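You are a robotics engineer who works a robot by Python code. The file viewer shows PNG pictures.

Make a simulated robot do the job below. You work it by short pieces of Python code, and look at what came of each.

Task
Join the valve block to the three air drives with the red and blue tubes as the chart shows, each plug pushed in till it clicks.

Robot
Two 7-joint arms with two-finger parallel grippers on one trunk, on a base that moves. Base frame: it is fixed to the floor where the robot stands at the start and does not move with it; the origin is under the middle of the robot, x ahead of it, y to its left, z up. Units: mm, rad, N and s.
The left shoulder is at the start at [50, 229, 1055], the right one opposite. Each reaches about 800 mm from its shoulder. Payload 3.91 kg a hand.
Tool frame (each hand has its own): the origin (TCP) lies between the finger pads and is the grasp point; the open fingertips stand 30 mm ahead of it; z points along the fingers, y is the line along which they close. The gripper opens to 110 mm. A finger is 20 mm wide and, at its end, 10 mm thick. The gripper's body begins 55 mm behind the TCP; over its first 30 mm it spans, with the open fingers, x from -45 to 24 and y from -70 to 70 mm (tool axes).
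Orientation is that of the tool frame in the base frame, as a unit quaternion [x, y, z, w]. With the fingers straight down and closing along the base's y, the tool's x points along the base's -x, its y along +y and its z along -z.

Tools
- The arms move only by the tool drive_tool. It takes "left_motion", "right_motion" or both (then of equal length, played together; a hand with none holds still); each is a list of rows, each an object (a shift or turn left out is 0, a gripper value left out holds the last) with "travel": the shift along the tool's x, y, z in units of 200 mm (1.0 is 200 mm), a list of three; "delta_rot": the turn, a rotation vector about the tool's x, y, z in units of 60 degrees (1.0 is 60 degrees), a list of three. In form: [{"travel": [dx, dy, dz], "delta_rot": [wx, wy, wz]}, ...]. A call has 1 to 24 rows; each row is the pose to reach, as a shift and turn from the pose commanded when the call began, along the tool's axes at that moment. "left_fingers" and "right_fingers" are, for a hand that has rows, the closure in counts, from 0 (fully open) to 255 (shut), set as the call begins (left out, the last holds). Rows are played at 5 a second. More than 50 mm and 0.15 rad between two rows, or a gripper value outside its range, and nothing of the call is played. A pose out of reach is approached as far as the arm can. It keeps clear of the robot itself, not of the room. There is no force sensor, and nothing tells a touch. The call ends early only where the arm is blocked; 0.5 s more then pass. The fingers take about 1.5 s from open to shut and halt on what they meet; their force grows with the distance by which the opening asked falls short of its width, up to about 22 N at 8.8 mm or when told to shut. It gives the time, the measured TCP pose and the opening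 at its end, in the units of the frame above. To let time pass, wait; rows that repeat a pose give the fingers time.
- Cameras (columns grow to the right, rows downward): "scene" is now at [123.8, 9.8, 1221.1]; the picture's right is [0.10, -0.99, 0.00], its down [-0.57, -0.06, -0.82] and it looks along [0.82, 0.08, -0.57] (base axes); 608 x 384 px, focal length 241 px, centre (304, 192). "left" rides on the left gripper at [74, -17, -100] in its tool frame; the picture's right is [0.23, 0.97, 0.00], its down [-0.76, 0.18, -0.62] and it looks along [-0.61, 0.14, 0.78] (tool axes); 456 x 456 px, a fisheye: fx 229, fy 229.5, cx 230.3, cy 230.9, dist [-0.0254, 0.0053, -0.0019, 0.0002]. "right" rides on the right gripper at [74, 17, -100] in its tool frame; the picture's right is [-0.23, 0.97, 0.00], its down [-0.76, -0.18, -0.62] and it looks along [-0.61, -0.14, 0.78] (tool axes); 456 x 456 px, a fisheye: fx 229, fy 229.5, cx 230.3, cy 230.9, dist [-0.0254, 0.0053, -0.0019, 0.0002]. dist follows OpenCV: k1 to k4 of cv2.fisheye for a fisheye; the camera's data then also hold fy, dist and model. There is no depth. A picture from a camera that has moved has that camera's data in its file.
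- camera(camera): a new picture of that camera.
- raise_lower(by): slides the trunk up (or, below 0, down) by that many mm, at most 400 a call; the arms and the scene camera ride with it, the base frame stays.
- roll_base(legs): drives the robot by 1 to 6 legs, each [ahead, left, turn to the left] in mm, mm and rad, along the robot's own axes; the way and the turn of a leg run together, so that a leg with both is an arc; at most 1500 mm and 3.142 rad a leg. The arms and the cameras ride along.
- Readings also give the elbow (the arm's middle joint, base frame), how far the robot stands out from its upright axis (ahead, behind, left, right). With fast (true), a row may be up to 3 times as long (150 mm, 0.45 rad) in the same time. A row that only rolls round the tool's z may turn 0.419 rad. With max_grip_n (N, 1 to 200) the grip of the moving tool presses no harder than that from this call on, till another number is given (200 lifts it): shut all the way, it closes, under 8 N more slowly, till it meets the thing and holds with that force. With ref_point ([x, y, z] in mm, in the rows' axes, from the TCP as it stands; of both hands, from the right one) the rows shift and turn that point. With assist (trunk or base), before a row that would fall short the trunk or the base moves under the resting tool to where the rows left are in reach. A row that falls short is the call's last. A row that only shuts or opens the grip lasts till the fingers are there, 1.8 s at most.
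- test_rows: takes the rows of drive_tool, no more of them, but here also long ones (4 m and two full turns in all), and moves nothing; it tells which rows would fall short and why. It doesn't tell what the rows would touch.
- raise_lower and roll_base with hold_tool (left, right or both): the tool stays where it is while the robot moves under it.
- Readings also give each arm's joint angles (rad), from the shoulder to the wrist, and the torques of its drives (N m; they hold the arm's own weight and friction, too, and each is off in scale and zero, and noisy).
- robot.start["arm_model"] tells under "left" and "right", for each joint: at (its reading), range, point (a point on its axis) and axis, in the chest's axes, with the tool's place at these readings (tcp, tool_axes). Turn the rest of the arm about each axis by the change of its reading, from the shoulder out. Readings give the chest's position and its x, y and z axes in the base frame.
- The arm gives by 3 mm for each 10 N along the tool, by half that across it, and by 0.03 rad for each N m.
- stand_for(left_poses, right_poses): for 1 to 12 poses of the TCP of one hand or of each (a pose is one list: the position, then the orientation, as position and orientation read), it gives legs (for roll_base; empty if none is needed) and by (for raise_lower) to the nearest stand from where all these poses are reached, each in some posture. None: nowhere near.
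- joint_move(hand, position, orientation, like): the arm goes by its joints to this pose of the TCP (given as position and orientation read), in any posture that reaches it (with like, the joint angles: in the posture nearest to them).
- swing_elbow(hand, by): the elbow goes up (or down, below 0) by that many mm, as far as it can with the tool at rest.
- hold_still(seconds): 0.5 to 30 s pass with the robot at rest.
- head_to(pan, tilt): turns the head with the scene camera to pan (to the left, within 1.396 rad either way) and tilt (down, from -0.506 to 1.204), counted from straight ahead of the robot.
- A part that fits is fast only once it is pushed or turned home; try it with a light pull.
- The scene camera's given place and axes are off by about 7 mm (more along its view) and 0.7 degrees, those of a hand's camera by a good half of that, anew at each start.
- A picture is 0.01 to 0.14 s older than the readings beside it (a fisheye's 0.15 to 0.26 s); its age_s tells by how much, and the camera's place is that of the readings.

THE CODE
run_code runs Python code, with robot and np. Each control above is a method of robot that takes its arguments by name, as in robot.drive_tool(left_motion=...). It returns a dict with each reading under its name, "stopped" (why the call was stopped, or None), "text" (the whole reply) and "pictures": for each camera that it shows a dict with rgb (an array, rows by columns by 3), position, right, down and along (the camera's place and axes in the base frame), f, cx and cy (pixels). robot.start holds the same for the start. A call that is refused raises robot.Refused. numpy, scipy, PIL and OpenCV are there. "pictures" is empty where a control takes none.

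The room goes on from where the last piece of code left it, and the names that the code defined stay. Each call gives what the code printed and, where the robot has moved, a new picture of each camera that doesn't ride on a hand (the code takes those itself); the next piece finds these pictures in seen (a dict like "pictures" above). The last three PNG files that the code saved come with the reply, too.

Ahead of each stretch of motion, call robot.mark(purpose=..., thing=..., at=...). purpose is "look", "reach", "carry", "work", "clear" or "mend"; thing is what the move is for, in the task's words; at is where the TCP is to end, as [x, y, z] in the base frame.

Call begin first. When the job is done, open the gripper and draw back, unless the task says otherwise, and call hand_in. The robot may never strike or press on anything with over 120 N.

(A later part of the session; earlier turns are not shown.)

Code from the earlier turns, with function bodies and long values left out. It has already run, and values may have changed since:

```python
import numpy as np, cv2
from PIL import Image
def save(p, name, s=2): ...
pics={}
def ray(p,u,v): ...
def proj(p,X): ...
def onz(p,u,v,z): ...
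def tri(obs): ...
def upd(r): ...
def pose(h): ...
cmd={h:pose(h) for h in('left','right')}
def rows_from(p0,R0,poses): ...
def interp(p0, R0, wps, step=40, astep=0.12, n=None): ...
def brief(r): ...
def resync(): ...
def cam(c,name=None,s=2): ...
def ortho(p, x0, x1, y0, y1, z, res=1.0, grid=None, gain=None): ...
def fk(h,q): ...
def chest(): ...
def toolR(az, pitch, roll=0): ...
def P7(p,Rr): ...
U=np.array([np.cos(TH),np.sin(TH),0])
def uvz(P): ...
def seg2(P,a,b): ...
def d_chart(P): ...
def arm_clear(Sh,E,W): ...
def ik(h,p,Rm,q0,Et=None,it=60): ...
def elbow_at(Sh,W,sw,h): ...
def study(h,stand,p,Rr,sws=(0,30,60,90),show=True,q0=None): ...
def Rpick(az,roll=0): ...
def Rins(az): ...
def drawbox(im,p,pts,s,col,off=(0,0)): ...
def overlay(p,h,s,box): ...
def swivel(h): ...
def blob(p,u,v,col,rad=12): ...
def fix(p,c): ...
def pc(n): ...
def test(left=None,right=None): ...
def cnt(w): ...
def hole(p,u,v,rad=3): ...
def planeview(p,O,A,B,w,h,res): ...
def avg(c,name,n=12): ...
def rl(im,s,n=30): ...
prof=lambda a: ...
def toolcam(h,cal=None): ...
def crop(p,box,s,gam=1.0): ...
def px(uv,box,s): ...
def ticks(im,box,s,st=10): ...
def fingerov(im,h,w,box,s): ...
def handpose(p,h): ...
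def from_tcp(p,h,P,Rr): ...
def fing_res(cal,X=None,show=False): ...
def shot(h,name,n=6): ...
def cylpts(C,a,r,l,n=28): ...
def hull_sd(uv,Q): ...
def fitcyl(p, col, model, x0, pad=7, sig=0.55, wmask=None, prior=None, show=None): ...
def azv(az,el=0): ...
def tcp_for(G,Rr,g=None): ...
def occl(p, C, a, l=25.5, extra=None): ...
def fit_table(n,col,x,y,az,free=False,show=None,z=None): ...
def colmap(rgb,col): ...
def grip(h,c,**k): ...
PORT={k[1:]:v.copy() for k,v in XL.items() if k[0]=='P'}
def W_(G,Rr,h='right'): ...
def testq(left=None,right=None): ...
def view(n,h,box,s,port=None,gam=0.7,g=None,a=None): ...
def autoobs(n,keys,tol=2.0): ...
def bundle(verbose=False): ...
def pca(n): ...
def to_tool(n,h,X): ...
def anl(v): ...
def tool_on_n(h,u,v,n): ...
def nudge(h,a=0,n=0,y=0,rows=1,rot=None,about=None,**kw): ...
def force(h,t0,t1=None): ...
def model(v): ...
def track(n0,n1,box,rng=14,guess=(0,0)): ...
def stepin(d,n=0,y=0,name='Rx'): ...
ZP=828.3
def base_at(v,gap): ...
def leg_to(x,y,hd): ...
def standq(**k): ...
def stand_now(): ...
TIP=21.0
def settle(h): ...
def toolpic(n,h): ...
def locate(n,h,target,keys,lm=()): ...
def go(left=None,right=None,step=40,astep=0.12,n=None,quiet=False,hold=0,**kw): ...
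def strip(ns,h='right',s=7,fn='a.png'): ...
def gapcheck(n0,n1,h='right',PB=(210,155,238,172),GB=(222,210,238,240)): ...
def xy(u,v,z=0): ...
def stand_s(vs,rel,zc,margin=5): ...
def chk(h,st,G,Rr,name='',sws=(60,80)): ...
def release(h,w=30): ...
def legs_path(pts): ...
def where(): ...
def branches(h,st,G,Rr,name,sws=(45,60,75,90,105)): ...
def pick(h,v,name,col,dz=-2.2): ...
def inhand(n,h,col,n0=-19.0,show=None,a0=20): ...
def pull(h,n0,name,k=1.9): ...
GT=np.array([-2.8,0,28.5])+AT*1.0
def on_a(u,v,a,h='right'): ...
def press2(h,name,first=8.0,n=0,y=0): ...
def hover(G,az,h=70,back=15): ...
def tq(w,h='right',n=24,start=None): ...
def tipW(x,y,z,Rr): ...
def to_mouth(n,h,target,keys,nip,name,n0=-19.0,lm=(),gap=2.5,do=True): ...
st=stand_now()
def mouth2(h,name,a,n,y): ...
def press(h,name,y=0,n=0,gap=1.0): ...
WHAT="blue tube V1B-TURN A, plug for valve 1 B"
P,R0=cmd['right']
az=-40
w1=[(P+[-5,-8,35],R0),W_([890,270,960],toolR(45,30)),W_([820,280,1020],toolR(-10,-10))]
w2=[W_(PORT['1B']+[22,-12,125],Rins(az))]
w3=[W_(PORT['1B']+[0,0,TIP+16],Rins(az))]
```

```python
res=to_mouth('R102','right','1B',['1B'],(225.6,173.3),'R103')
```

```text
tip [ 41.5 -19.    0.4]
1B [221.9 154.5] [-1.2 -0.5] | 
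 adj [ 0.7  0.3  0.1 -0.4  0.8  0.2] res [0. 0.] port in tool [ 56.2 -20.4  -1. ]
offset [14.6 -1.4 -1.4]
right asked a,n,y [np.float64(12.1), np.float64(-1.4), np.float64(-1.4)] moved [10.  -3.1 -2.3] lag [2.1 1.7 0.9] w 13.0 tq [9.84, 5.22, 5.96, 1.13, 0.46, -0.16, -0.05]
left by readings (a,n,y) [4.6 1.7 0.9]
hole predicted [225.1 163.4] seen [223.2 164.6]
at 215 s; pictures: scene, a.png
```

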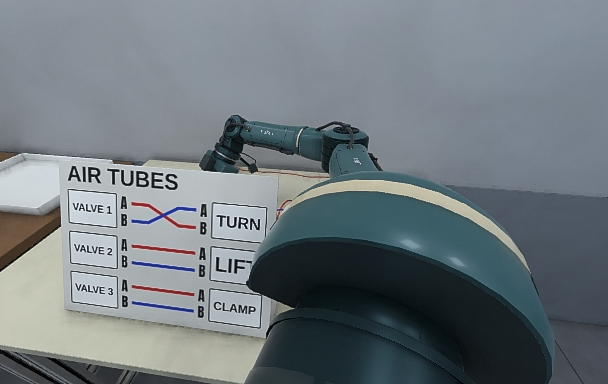

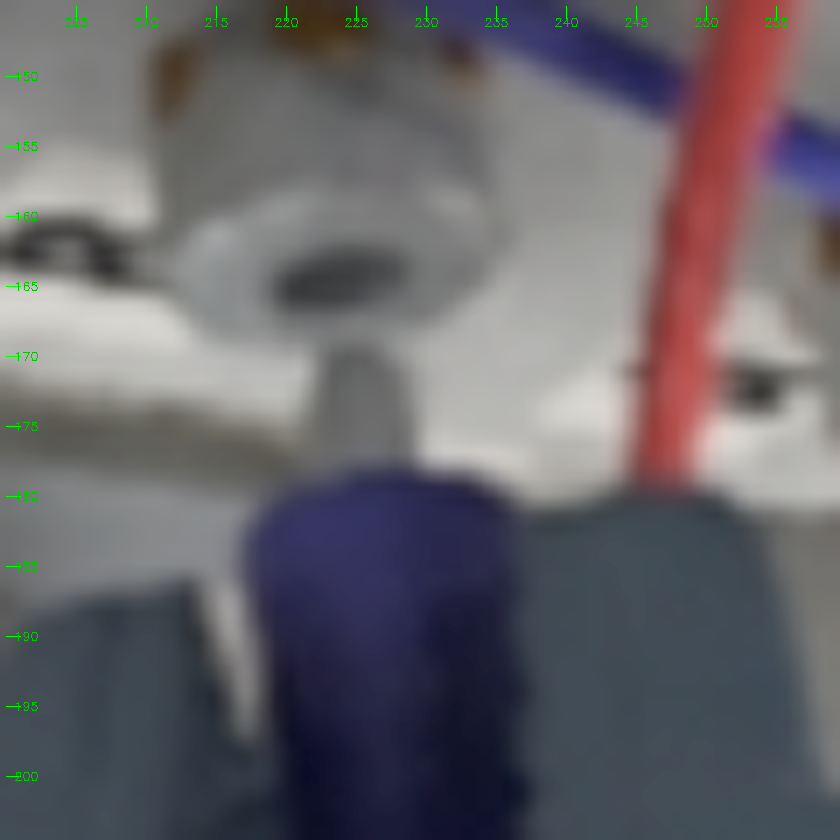

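```python
press('right','R104',y=-0.4,n=1.0,gap=4.3)
```

```text
F [ 5.9 -1.3 -2.2] in 6.4 lag [ 6.   1.1 -0.4]
right asked a,n,y [8.0, 0, 0] moved [ 4.9  0.6 -0.7] lag [9.1 0.5 0.4] w 13.0 tq [5.87, 3.38, 3.18, 0.6, -0.34, -0.64, -0.14]
  F [ 9.2 -2.  -2.7] in 11.3
right asked a,n,y [4.0, 0, 0] moved [0.2 0.2 0.2] lag [12.9  0.3  0.1] w 13.0 tq [3.08, 1.81, 1.15, 0.87, -0.9, -0.45, -0.11]
  F [15.1 -3.3 -2.2] in 11.5
at 217 s; pictures: scene, a.png
```

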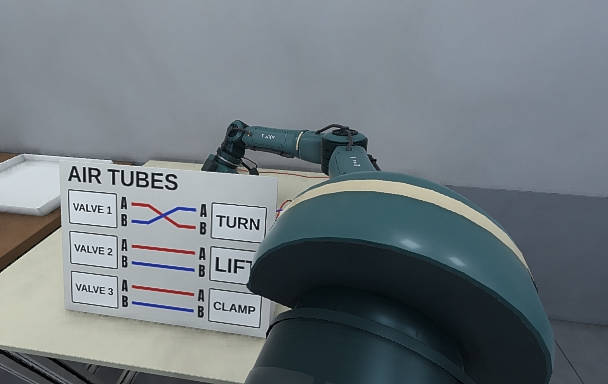

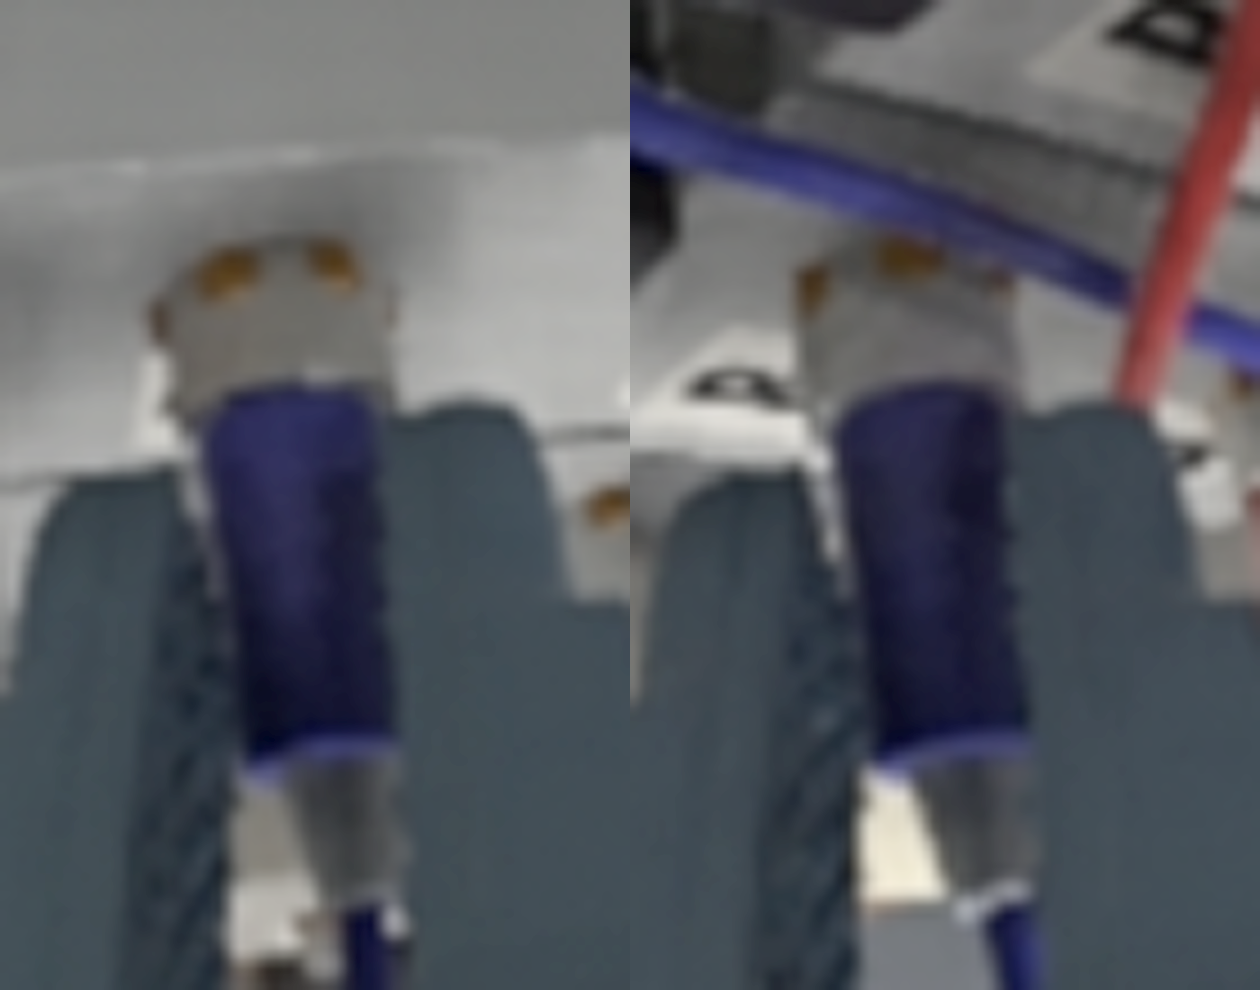

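```python
pull('right','R104','R105',k=1.36)
print(fit_table('R91','r',1069,-226,-83),fit_table('R92','r',1069,-226,-83))
P,R0=pose('right'); wb=(P+R0.apply([0,0,-40])+[0,0,15],R0)
G=np.array([1069,-226.3,ZP]); az=-56
wps=[wb,(np.array([820,230,1020.]),toolR(-44,-25)),(np.array([950,-30,1000.]),toolR(-52,15)),hover(G,az,60,5)]
fin=(tcp_for(G+[3,-3,-2.2],Rpick(az)),Rpick(az))
print(tq(wps+[fin]))
for w_ in wps+[fin]: branches('right',st,w_[0]+w_[1].apply(GT),w_[1],'',sws=(50,75,100,120))
```

```text
right asked a,n,y [np.float64(-14.1), 0, 0] moved [-0.6 -0.7 -0.4] lag [-0.6  1.1  0.5] w 13.0 tq [12.06, 4.43, 7.59, 2.06, 1.29, -0.56, -0.04]
  F [-3.6 -2.6 -0.9]
[1069.2 -224.8  -85.3] [1069.2 -226.4  -84.5]
every row is in reach
         d=538 | sw50 fwd  23 up  13 clr  97 | sw75 fwd  17 up   3 clr  85 | sw100 fwd  16 up  -9 clr  69 | sw120 fwd  19 up -18 clr  55 
         d=537 | sw50 fwd  17 up  22 clr 133 | sw75 fwd  12 up  11 clr 119 | sw100 fwd  12 up  -1 clr  96 | sw120 fwd  15 up  -9 clr  73 
         d=517 | sw50 fwd  -5 up  23 clr 177 | sw75 fwd -10 up  11 clr 174 | sw100 fwd -10 up  -2 clr 162 | sw120 fwd  -7 up -12 clr 147 
         d=572 | sw50 fwd  -5 up   1 clr 151 | sw75 fwd  -9 up  -6 clr 157 | sw100 fwd -10 up -15 clr 155 | sw120 fwd  -8 up -21 clr 146 
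         d=593 | sw50 fwd  -1 up  -9 clr 130 | sw75 fwd  -4 up -14 clr 137 | sw100 fwd  -4 up -20 clr 136 | sw120 fwd  -3 up -24 clr 130
at 218 s; pictures: scene, a.png
```

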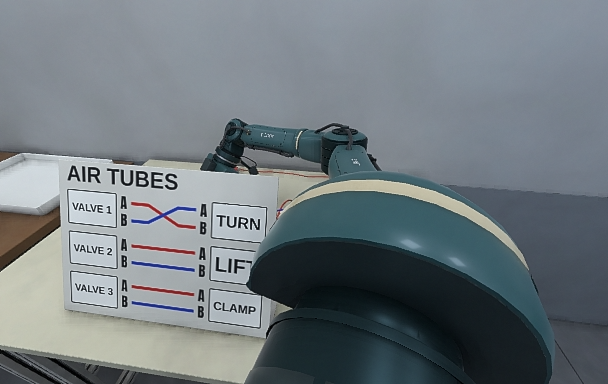

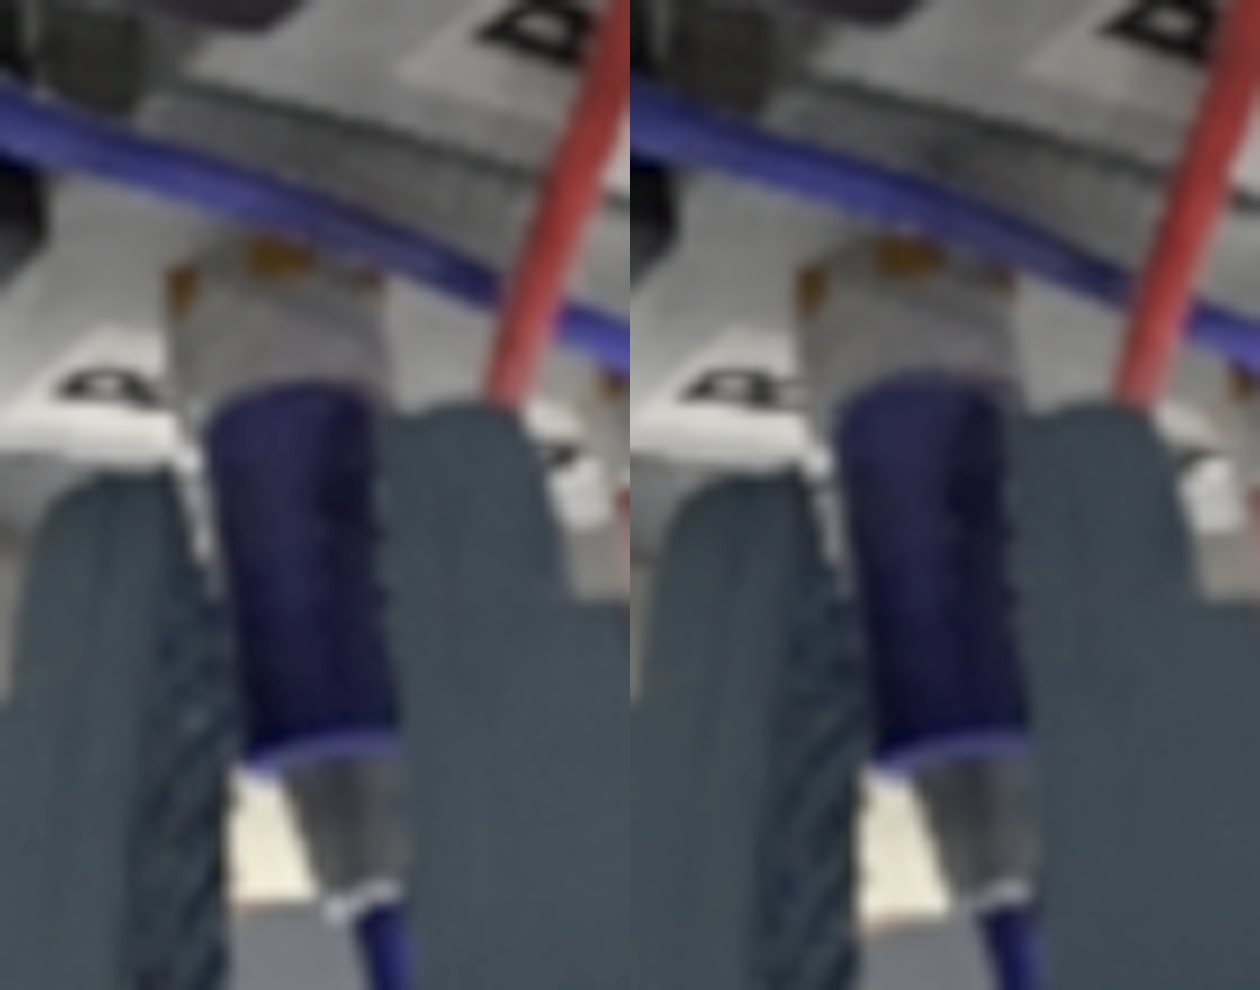

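```python
ims=[]
for n,box in (('R91',(255,0,375,70)),('R83',(235,0,355,70)),('R100',(105,0,245,70))):
    im=crop(pics[n],box,8,0.6); ticks(im,box,8,10); ims.append(im[:,:960] if im.shape[1]==960 else cv2.resize(im,(960,480)))
Image.fromarray(np.concatenate(ims[:2],0)).save('a.png')
im=crop(pics['R100'],(105,0,245,70),8,0.6); ticks(im,(105,0,245,70),8,10); Image.fromarray(im).save('b.png')
```

```text
at 218 s; pictures: a.png, b.png
```

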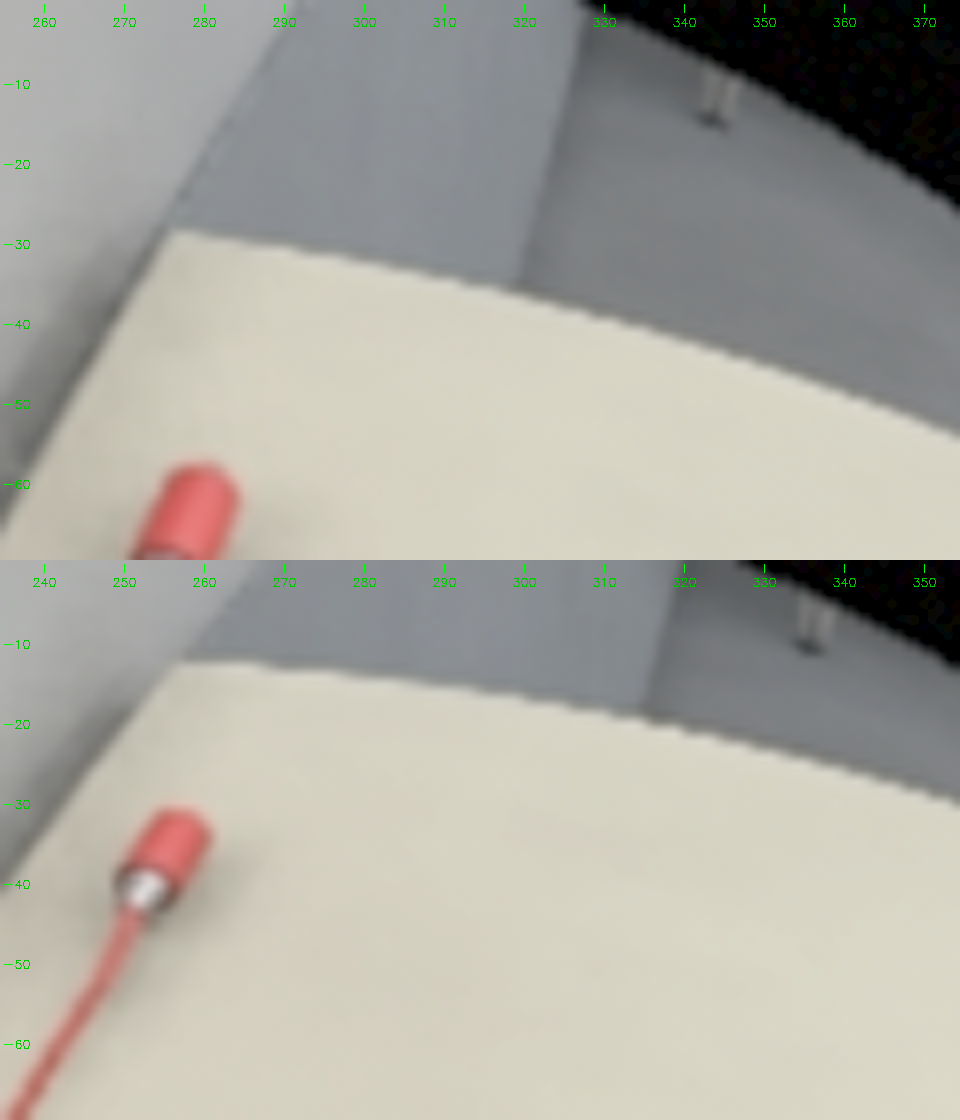

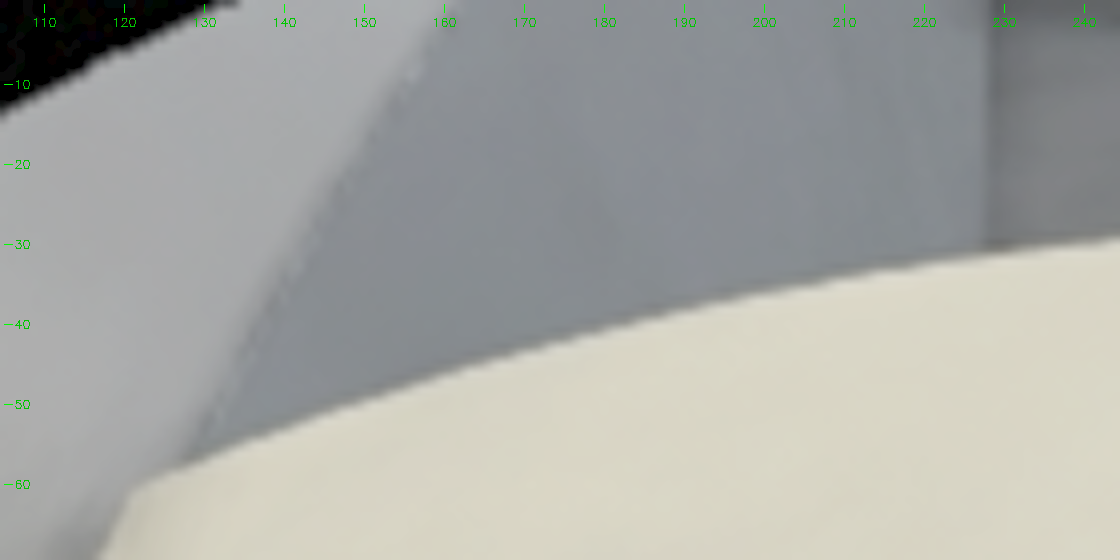

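```python
obs={'R91':[(276.5,27),(284,14),(292.5,0.5)],'R83':[(257,12),(266,0.5)],'R100':[(127,57),(143,28),(161,1)]}
A=[];b=[]
for n,l in obs.items():
    for uv in l:
        o,d=ray(pc(n),*uv); o2=np.array([o@U,o[2]]); d2=np.array([d@U,d[2]]); nn=np.array([-d2[1],d2[0]])/np.linalg.norm(d2); A.append(nn); b.append(nn@o2); print(n,o2.round(),(d2/np.linalg.norm(d2)).round(3).tolist())
x=np.linalg.lstsq(np.array(A),np.array(b),rcond=None)[0]; print('dado u,z',x,np.array(A)@x-b)
for n,uv in (('R91',(319.3,35)),('R91',(327.5,2)),('R83',(314.5,18)),('R100',(228,30)),('R100',(228,2))): print('floor',uvz(onz(pc(n),*uv,0)))
for n,uv in (('R91',(276,28.5)),('R91',(258,58)),('R83',(256.5,12.3)),('R83',(236,38)),('R100',(121,60.5))): print('edge',uvz(onz(pc(n),*uv,821)))
for az in (-56,-60,-64):
    Rr=Rpick(az); T=tcp_for(G+[2,-2,-2.2],Rr); print(az,[uvz(T+Rr.apply([x,y,z])).round().tolist() for x in (24,) for y in (-70,70) for z in (-55,-85)], uvz(T+Rr.apply([74,17,-100])).round())
```

```text
R91 [ 984. 1027.] [0.421, -0.907]
R91 [ 984. 1027.] [0.424, -0.906]
R91 [ 984. 1027.] [0.425, -0.905]
R83 [ 931. 1033.] [0.573, -0.82]
R83 [ 931. 1033.] [0.576, -0.818]
R100 [901. 966.] [0.756, -0.654]
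R100 [901. 966.] [0.755, -0.656]
R100 [901. 966.] [0.752, -0.66]
dado u,z [1089.   803.6] [ 1.4  0.6  0.3 -1.5 -2.5 -0.1  0.3  1.6]
floor [ 1092.4 -1960.3     0. ]
floor [ 1095.2 -2972.8     0. ]
floor [ 1097.6 -2262.      0. ]
floor [ 1087.2 -1996.3     0. ]
floor [ 1091.9 -2745.8    -0. ]
edge [1078.7 -439.4  821. ]
edge [1080.  -335.5  821. ]
edge [1079.2 -439.6  821. ]
edge [1080.6 -317.9  821. ]
edge [1078.2 -442.1  821. ]
-56 [[1086.0, -243.0, 900.0], [1074.0, -223.0, 920.0], [963.0, -311.0, 900.0], [952.0, -291.0, 920.0]] [1009. -283.  968.]
-60 [[1091.0, -245.0, 900.0], [1081.0, -225.0, 920.0], [964.0, -305.0, 900.0], [954.0, -284.0, 920.0]] [1011. -280.  968.]
-64 [[1096.0, -249.0, 900.0], [1088.0, -227.0, 920.0], [965.0, -299.0, 900.0], [957.0, -278.0, 920.0]] [1014. -278.  968.]
at 218 s; pictures: none, as the robot has not moved
```

```python
for uv in ((80,291.5),(386,245),(65,330),(413,290)):
    o,d=ray(toolcam('right'),*uv); X=o+d*(24-o[0])/d[0]; print(X.round(1))
az=-52; Rr=Rpick(az); c=G-3*azv(-84.5)+6*azv(az)-5*azv(az+90)
T=tcp_for(c+[0,0,-2.2],Rr); print([uvz(T+Rr.apply([x,y,z])).round().tolist() for x in (24,) for y in (-70,) for z in (-55,-85)])
hv=hover(c,az,60,8); print(uvz(hv[0]+Rr.apply([24,-70,-55])))
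wps=[wb,(np.array([820,230,1020.]),toolR(-44,-25)),(np.array([950,-40,1000.]),toolR(-50,15)),hv]; fin=(T,Rr)
print(tq(wps+[fin]))
print(max(uvz(p_+R_.apply([x,y,z]))[0] for p_,R_ in interp(*cmd['right'],wps+[fin],n=40) for x,y,z in ((24,-70,-55),(24,-70,-100),(-24,-70,-55),(92,0,-100),(92,34,-100),(10,-35,30),(-10,-35,30))))
```

```text
[ 24.  -52.7 -57.1]
[ 24.   54.3 -56.9]
[ 24.  -52.  -74.6]
[ 24.   54.4 -74.4]
[[1078.0, -243.0, 900.0], [1065.0, -224.0, 920.0]]
[1073.1 -236.1  962.5]
every row is in reach
1078.8757036959912
at 218 s; pictures: scene
```

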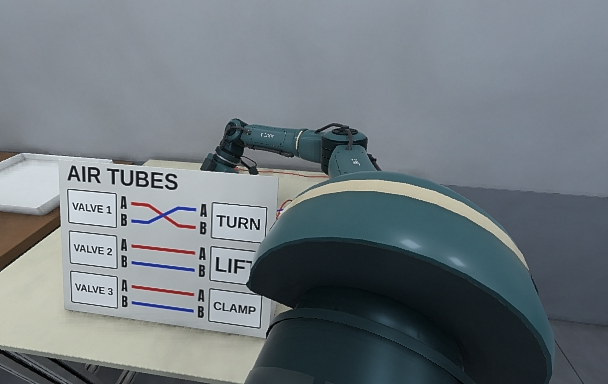

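```python
az=-55; Rr=Rpick(az); c=G-3*azv(-84.5)+6*azv(az)-2*azv(az+90); wps[-1]=hover(c,az,60,8)
robot.mark(purpose="clear",thing=WHAT,at=wb[0].tolist())
wb=release('right',26); wps[0]=wb
WHAT="red tube V3A-CLAMP A, plug for CLAMP A"
robot.mark(purpose="reach",thing=WHAT,at=tcp_for(c,Rr).tolist())
r=go(right=wps,astep=0.13,hold=1,right_fingers=cnt(32))
print(swivel('right'))
shot('right','R106'); save(pics['R106'],'a.png'); v=fit_table('R106','r',1069,-226.3,-84.5); print(v)
```

```text
right asked a,n,y [3.0, 0, 0] moved [-0.3 -2.5  1.4] lag [ 2.7  3.5 -0.9] w 26.2 tq [9.36, 6.07, 6.02, 1.36, 0.54, -0.2, -0.1]
left [ -69.1  267.5 1128.5] [0.977, -0.212, -0.002, -0.002] w 110.1 elbow [-307.9, 101.7, 1242.2] q [2.587, 1.236, -2.086, 2.124, -1.073, 1.801, -0.965]
right [1054.2 -206.6  905.5] [0.805, -0.42, 0.372, 0.195] w 32.2 elbow [715.1, -166.8, 1163.0] q [0.841, 1.726, -1.663, 0.869, -1.895, 1.07, 1.833]
t 223.5 base [175.9, -101.2, 1.402] chest [179.7, -104.0, 1146.1] stopped None
right swivel 44 d 570 clear 151/172
[1069.1 -226.   -84.9]
at 224 s; pictures: scene, a.png
```

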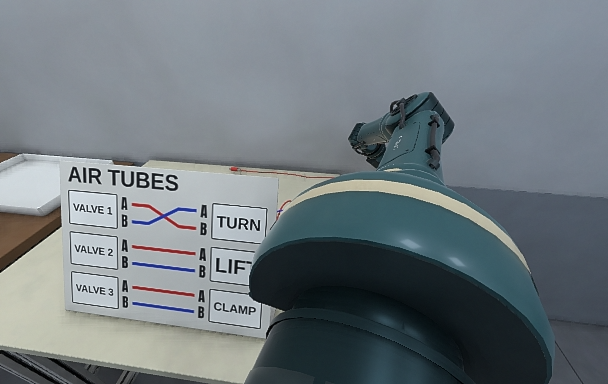

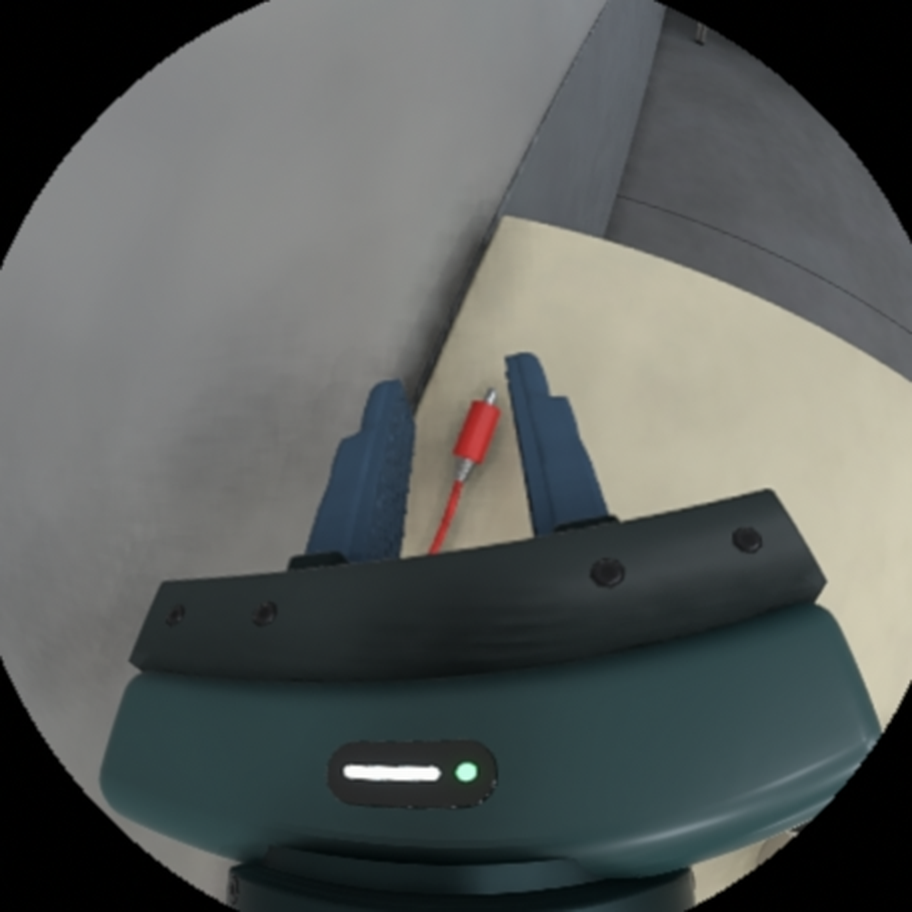

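```python
c=np.array([v[0],v[1],ZP])-3.5*azv(v[2])+5.5*azv(-56)-1.0*azv(34)
tip=pick('right',[c[0],c[1],-56],'R107','r')
```

```text
lag [-0.2  1.7 -3.5] right swivel 30 d 590 clear 124/114 [0.738, 1.546, -1.813, 0.656, -1.698, 0.932, 1.854]
right width 13.0 [1059.4, -211.6, 850.1] None
in hand a,y [22.9  0.6] tip [ 43.9 -19.    0.6]
at 226 s; pictures: scene, a.png
```

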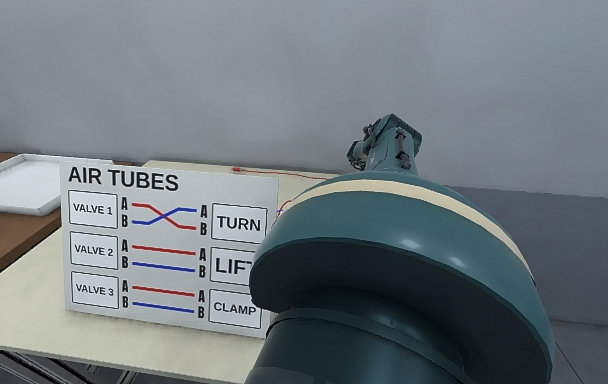

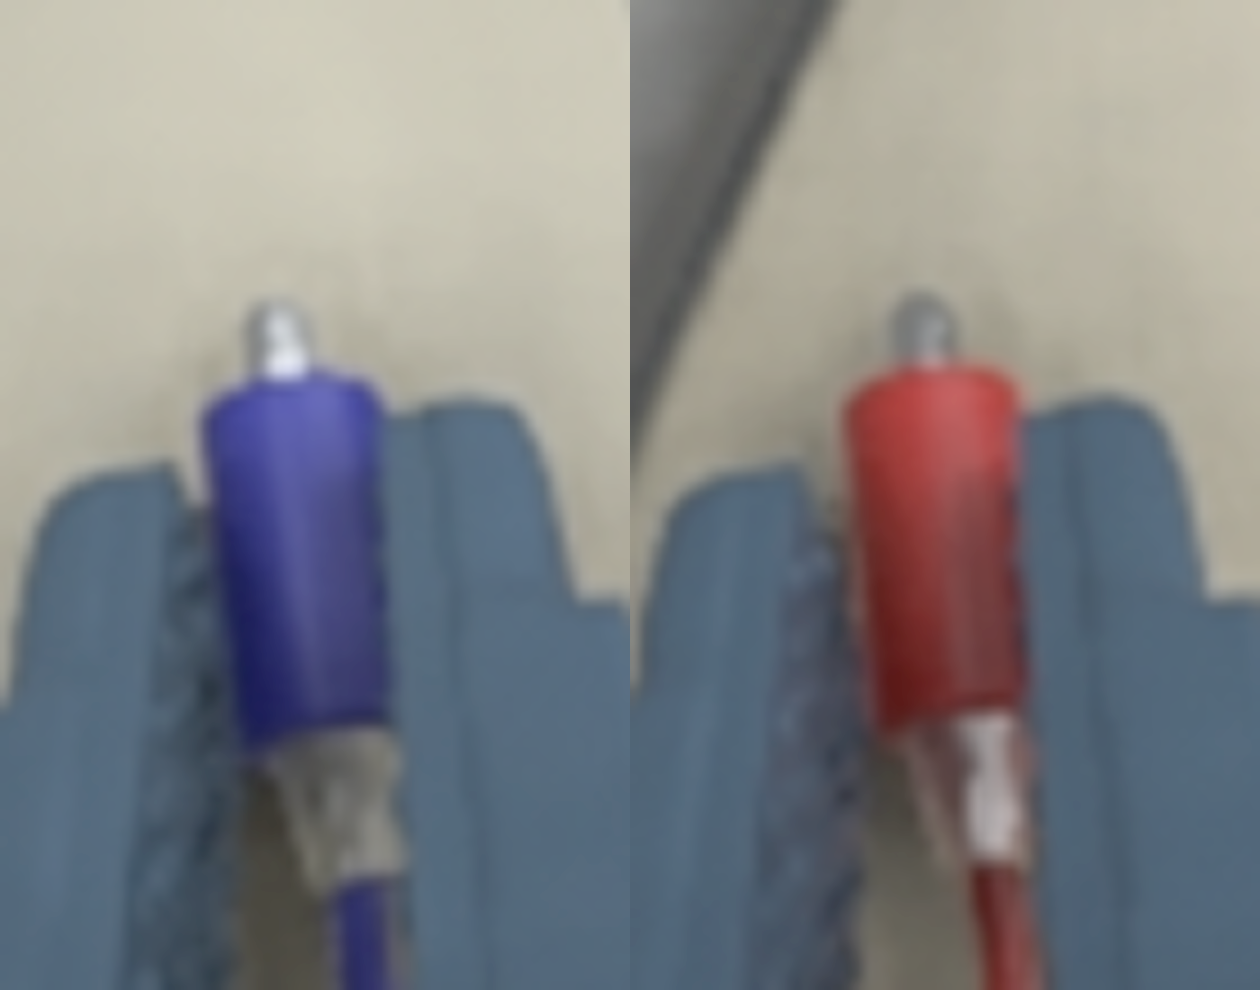

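```python
p0,R0=cmd['right']
robot.mark(purpose="mend",thing="deeper grip on the "+WHAT,at=(p0+2*azv(-56)).tolist())
r=go(right=[(p0,R0),(p0+[0,0,-2.3]+2*azv(-56),R0)],n=3,quiet=True,right_fingers=cnt(21))
print(pose('right')[0],cmd['right'][0],r['right_width'],r['right_joint torques'])
shot('right','R108'); strip(['R107','R108'],'right',9)
```

```text
[1060.4 -211.8  846.2] [1060.4 -211.9  844.3] 21.2 [2.01, 11.13, 1.4, -3.81, -0.59, 0.07, -0.06]
at 226 s; pictures: scene, a.png
```

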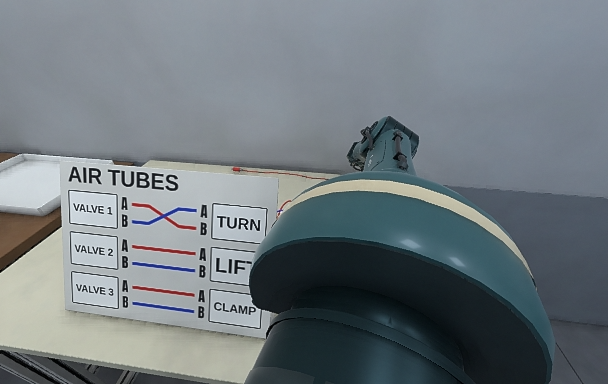

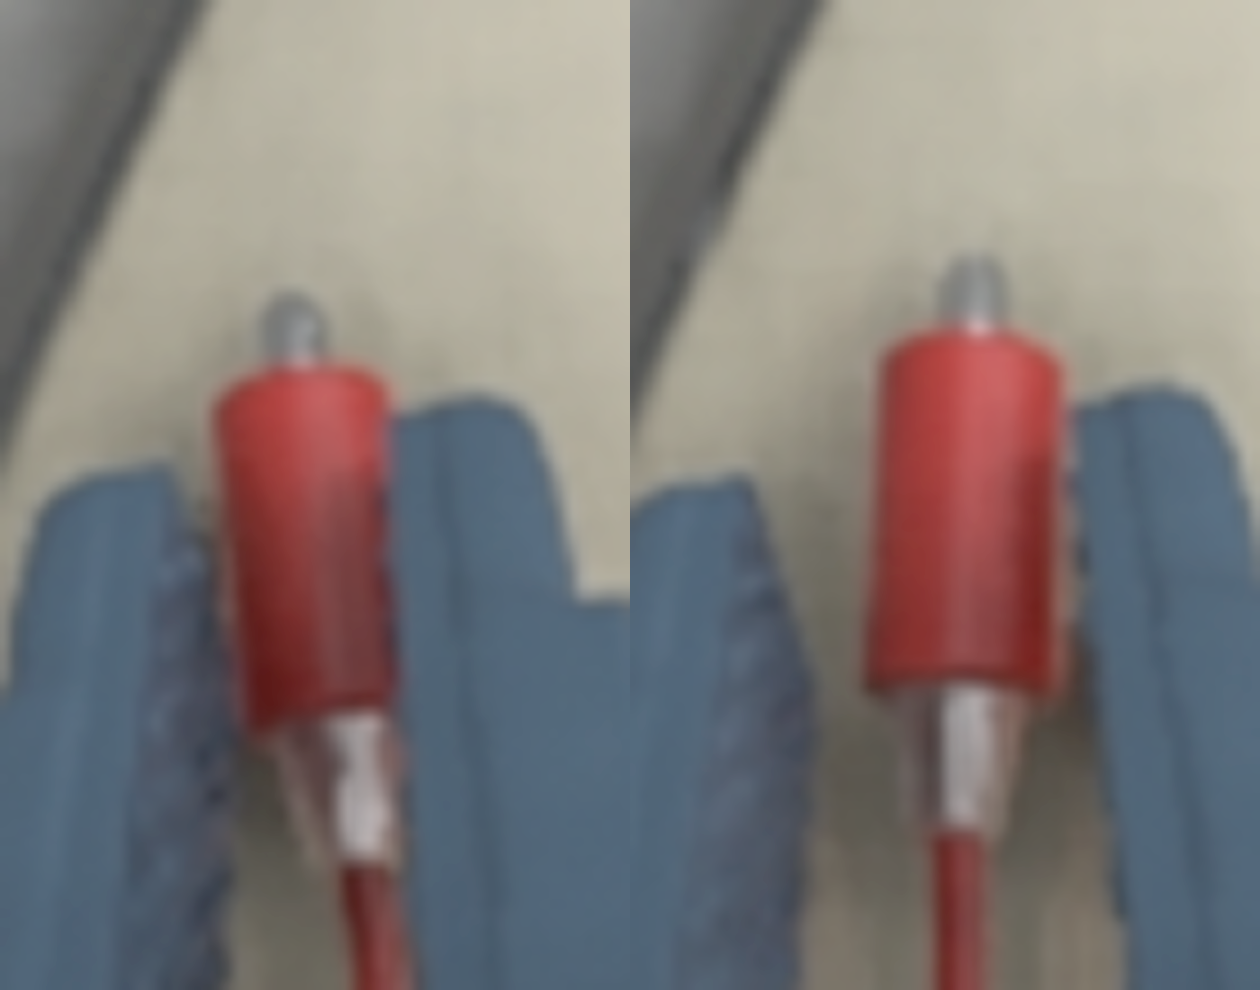

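```python
p0,R0=cmd['right']
r=go(right=[(p0+[0,0,1.2]+3.6*azv(-56),R0)],n=1,quiet=True)
r=grip('right',255); shot('right','R109'); tip=inhand('R109','right','r'); strip(['R6','R109'],'right',9)
```

```text
right width 12.9 [1063.0, -214.5, 848.0] None
in hand a,y [23.3 -0.1] tip [ 44.3 -19.   -0.1]
at 227 s; pictures: scene, a.png
```

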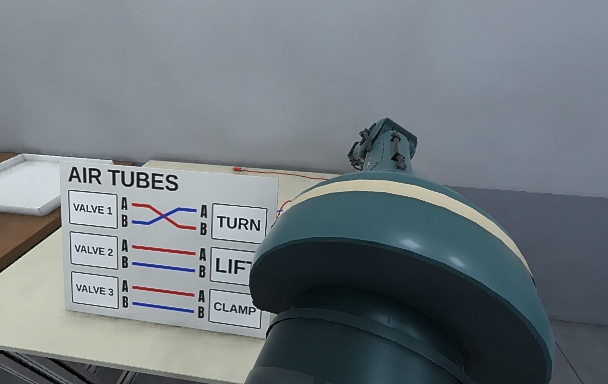

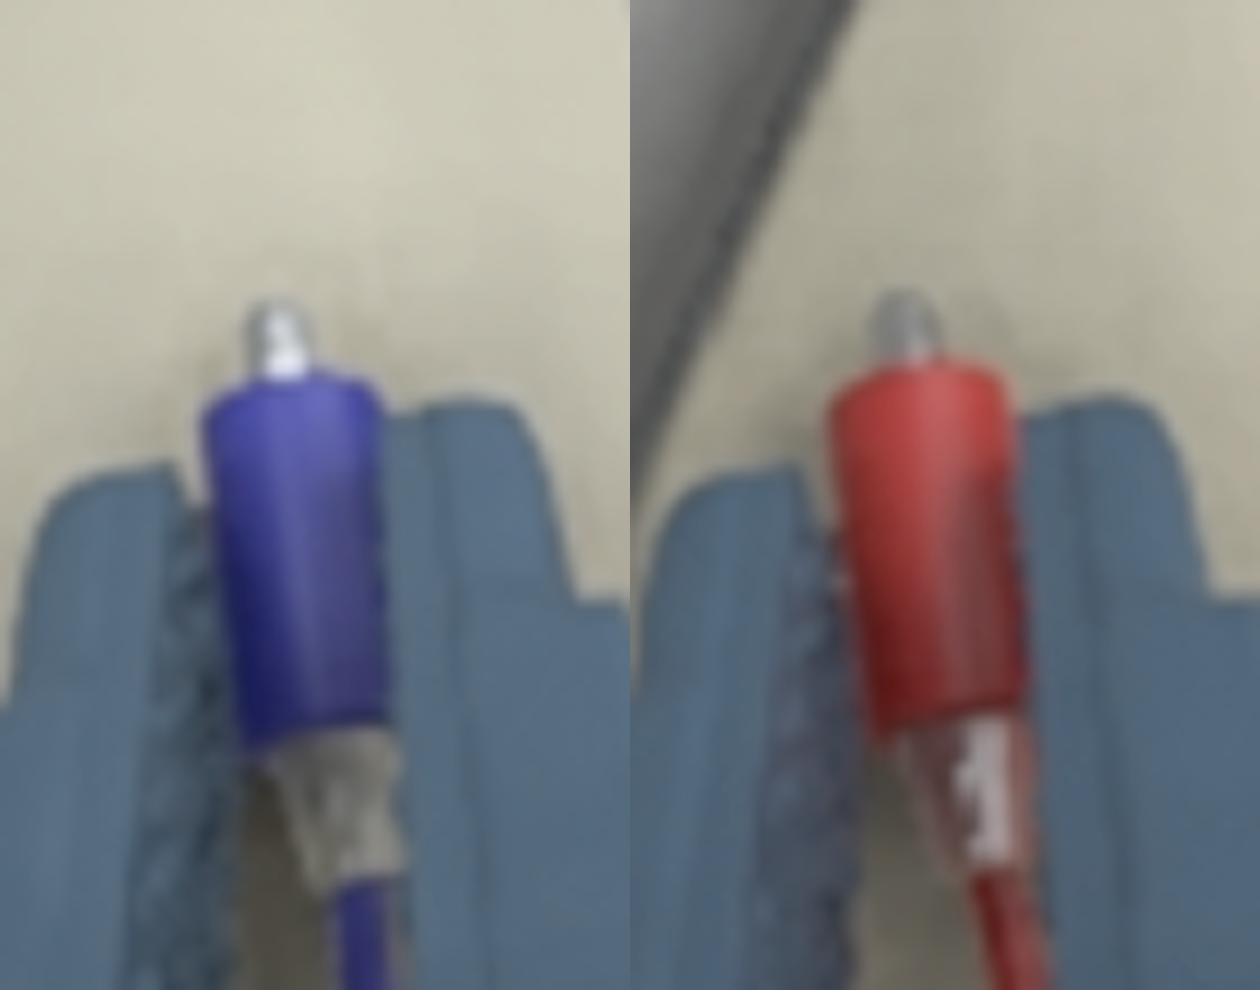

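```python
resync(); P,R0=cmd['right']
for az in (-62,-75,-88):
    w1=[(P+[-18,0,30],R0),W_([900,-290,950],toolR(-60,25)),W_([770,-318,1000],toolR(-62,0))]
    w2=[W_(PORT['CA']+[15,-25,125],Rins(az))]
    w3=[W_(PORT['CA']+[0,0,TIP+16],Rins(az))]
    print(az,tq(w1+w2+w3+[W_(PORT['CA']+[0,0,TIP-20],Rins(az))]))
    study('right',st,*w3[0],sws=(20,40,60,80,100),q0=[1.0,2.3,-1.5,2.0,-0.8,0.9,2.0])
study('right',st,*w1[-1],sws=(20,40,60,80,100),q0=[1.0,2.3,-1.5,2.0,-0.8,0.9,2.0]);
```

```text
-62 every row is in reach
d=406
    sw20 clr 205/226 q [0.6, 2.4, -1.9, 1.8, 0.1, 1.0, 0.7]
    sw40 clr 205/226 q [0.9, 2.5, -1.9, 1.8, -0.3, 1.0, 1.0]
    sw60 clr 205/226 q [1.2, 2.6, -1.9, 1.8, -0.6, 1.1, 1.3] ERR 4/3
    sw80 clr 205/226 q [1.5, 2.6, -1.8, 1.8, -0.9, 1.3, 1.5] ERR 31/25
    sw100 clr 205/206 q [1.8, 2.6, -1.7, 1.8, -1.1, 1.6, 1.6] ERR 50/39
-75 every row is in reach
d=383
    sw20 clr 205/226 q [0.6, 2.5, -2.0, 1.9, 0.2, 0.9, 0.7]
    sw40 clr 205/226 q [0.9, 2.6, -1.9, 1.9, -0.2, 0.9, 1.1] ERR 5/4
    sw60 clr 205/226 q [1.2, 2.6, -1.9, 1.9, -0.6, 1.0, 1.4] ERR 42/33
    sw80 clr 205/226 q [1.5, 2.6, -1.8, 1.9, -0.9, 1.2, 1.7] ERR 73/56
    sw100 clr 205/204 q [1.8, 2.6, -1.7, 2.0, -1.1, 1.4, 1.8] ERR 94/72
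-88 every row is in reach
d=357
    sw20 clr 205/226 q [0.6, 2.5, -2.0, 2.0, 0.4, 0.7, 0.7]
    sw40 clr 205/226 q [0.9, 2.6, -2.0, 2.0, -0.1, 0.7, 1.2] ERR 38/29
    sw60 clr 205/226 q [1.2, 2.6, -1.9, 2.0, -0.6, 0.8, 1.6] ERR 81/61
    sw80 clr 205/226 q [1.5, 2.6, -1.8, 2.1, -1.0, 1.0, 1.8] ERR 115/87
    sw100 clr 205/202 q [1.8, 2.6, -1.7, 2.1, -1.2, 1.3, 2.0] ERR 140/103
d=427
    sw20 clr 205/279 q [0.5, 2.6, -1.9, 1.7, -0.4, 0.9, 0.9] ERR 79/52
    sw40 clr 205/279 q [0.8, 2.6, -1.8, 1.8, -0.8, 1.1, 1.1] ERR 118/74
    sw60 clr 205/279 q [1.0, 2.6, -1.6, 1.8, -1.1, 1.3, 1.3] ERR 142/85
    sw80 clr 205/279 q [1.3, 2.6, -1.5, 1.8, -1.3, 1.5, 1.4] ERR 142/84
    sw100 clr 205/278 q [1.6, 2.6, -1.3, 1.8, -1.5, 1.8, 1.4] ERR 117/71
at 227 s; pictures: scene
```

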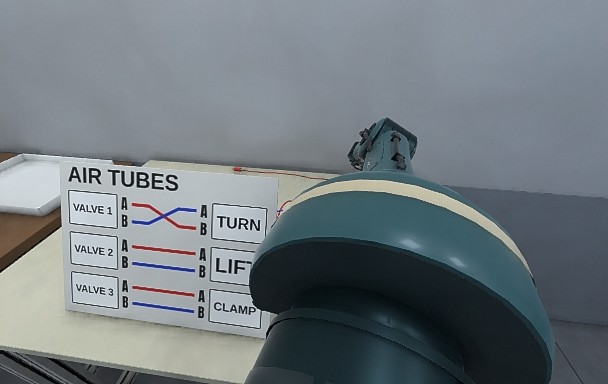

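```python
az=-72
w1=[(P+[-18,0,30],R0),W_([900,-285,950],toolR(-60,25)),W_([785,-318,1000],toolR(-62,3))]
w2=[W_(PORT['CA']+[10,-28,125],Rins(az))]
w3=[W_(PORT['CA']+[0,0,TIP+16],Rins(az))]
robot.mark(purpose="carry",thing=WHAT,at=w3[-1][0].tolist())
r=go(right=w1+w2,step=36,hold=1); print(swivel('right'))
shot('right','R110'); save(pics['R110'],'a.png')
```

```text
left [ -69.4  267.6 1129.4] [0.977, -0.212, -0.002, -0.002] w 110.1 elbow [-306.9, 102.5, 1240.6] q [2.588, 1.234, -2.086, 2.121, -1.072, 1.803, -0.965]
right [ 736.6 -161.1 1027.6] [0.759, -0.554, -0.277, -0.202] w 12.9 elbow [618.3, -125.0, 1375.4] q [-0.051, 2.475, -1.969, 1.819, 0.714, 1.415, 0.305]
t 232.2 base [175.9, -101.2, 1.402] chest [180.3, -102.9, 1145.4] stopped None
right swivel -17 d 405 clear 197/275
at 232 s; pictures: scene, a.png
```

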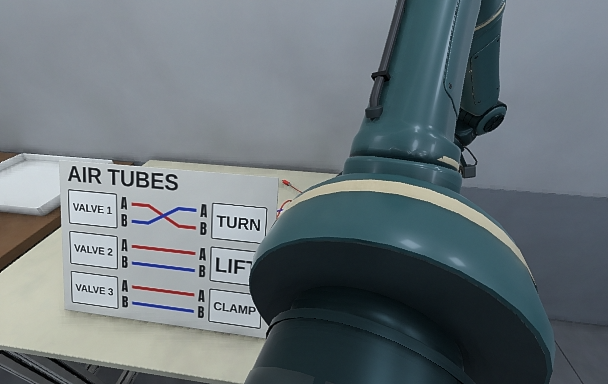

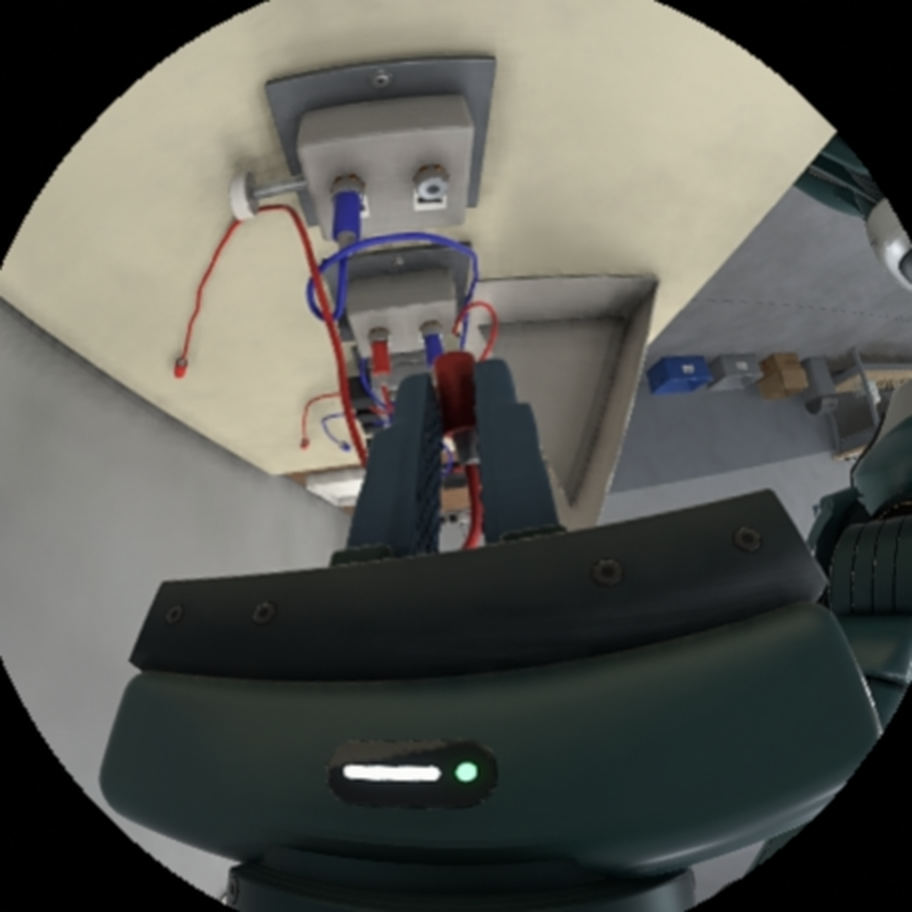

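```python
pa,pb=pc('R110'),pc('R76')
X=onz(pa,90,184,ZP); vr=fit_table('R110','r',X[0],X[1],68); print('r3L',vr)
B=np.array([(400,192),(398,199),(390,204),(378,207),(365,207.5),(345,205),(325,200.5),(305,197)])
Bs=np.array([np.interp(np.linspace(0,len(B)-1,200),np.arange(len(B)),B[:,k]) for k in(0,1)]).T
for a in [(160,133),(175,123),(190,119.5),(205,118.5),(220,120),(232,124),(238,133),(236,145)]:
    o,d=ray(pa,*a); ts=np.linspace(150,350,500); X=o+ts[:,None]*d; uv=proj(pb,X)
    dd=np.linalg.norm(uv[:,None]-Bs[None],axis=2).min(1); i=dd.argmin(); print(a,X[i].round(0),dd[i].round(1))
Image.fromarray(np.concatenate([crop(pics['R110'],(110,70,260,190),6),crop(pics['R76'],(330,130,420,250),6)],1)).save('a.png')
```

```text
r3L [972.9 142.4  61.3]
(160, 133) [ 779. -104.  918.] 0.0
(175, 123) [ 764. -113.  916.] 0.1
(190, 119.5) [ 750. -111.  911.] 0.1
(205, 118.5) [ 735. -104.  904.] 0.1
(220, 120) [717. -88. 895.] 0.1
(232, 124) [697. -59. 877.] 0.1
(238, 133) [676.  -7. 852.] 0.7
(236, 145) [680.   5. 867.] 3.6
at 232 s; pictures: a.png
```

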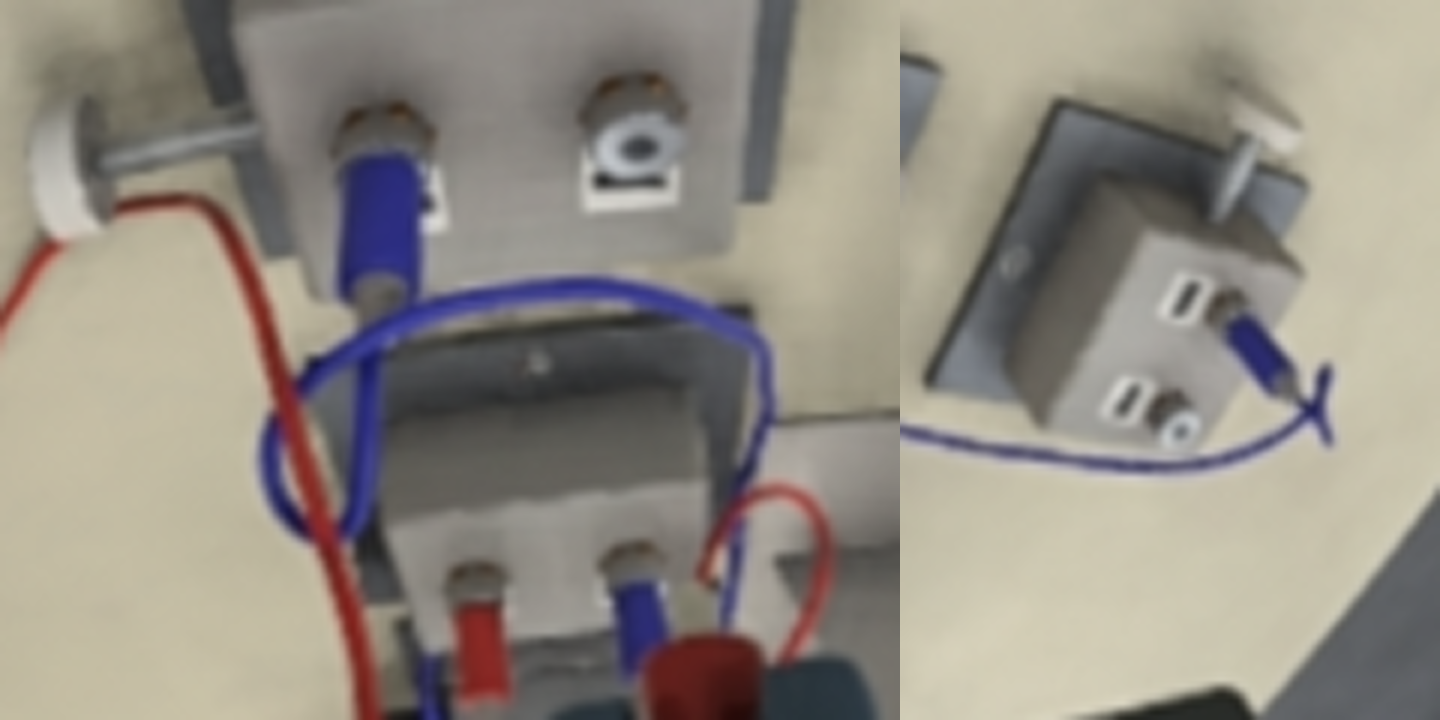

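```python
r=go(right=[W_(PORT['CA']+[3,-18,48],Rins(az))]+w3,step=24,hold=1); print(swivel('right'))
shot('right','R111'); save(pics['R111'],'a.png')
Image.fromarray(view('R111','right',(170,80,280,235),7,['CA'])).save('b.png')
```

```text
left [ -69.5  267.5 1129.4] [0.977, -0.212, -0.002, -0.002] w 110.1 elbow [-308.0, 103.4, 1242.5] q [2.587, 1.236, -2.086, 2.124, -1.073, 1.801, -0.965]
right [ 726.4 -134.1  940.2] [0.76, -0.553, -0.277, -0.202] w 12.9 elbow [652.2, -136.8, 1340.3] q [-0.016, 2.307, -1.88, 1.897, 0.806, 1.171, 0.204]
t 234.3 base [175.9, -101.2, 1.402] chest [178.3, -103.9, 1145.5] stopped None
right swivel -14 d 390 clear 189/229
at 234 s; pictures: scene, a.png, b.png
```

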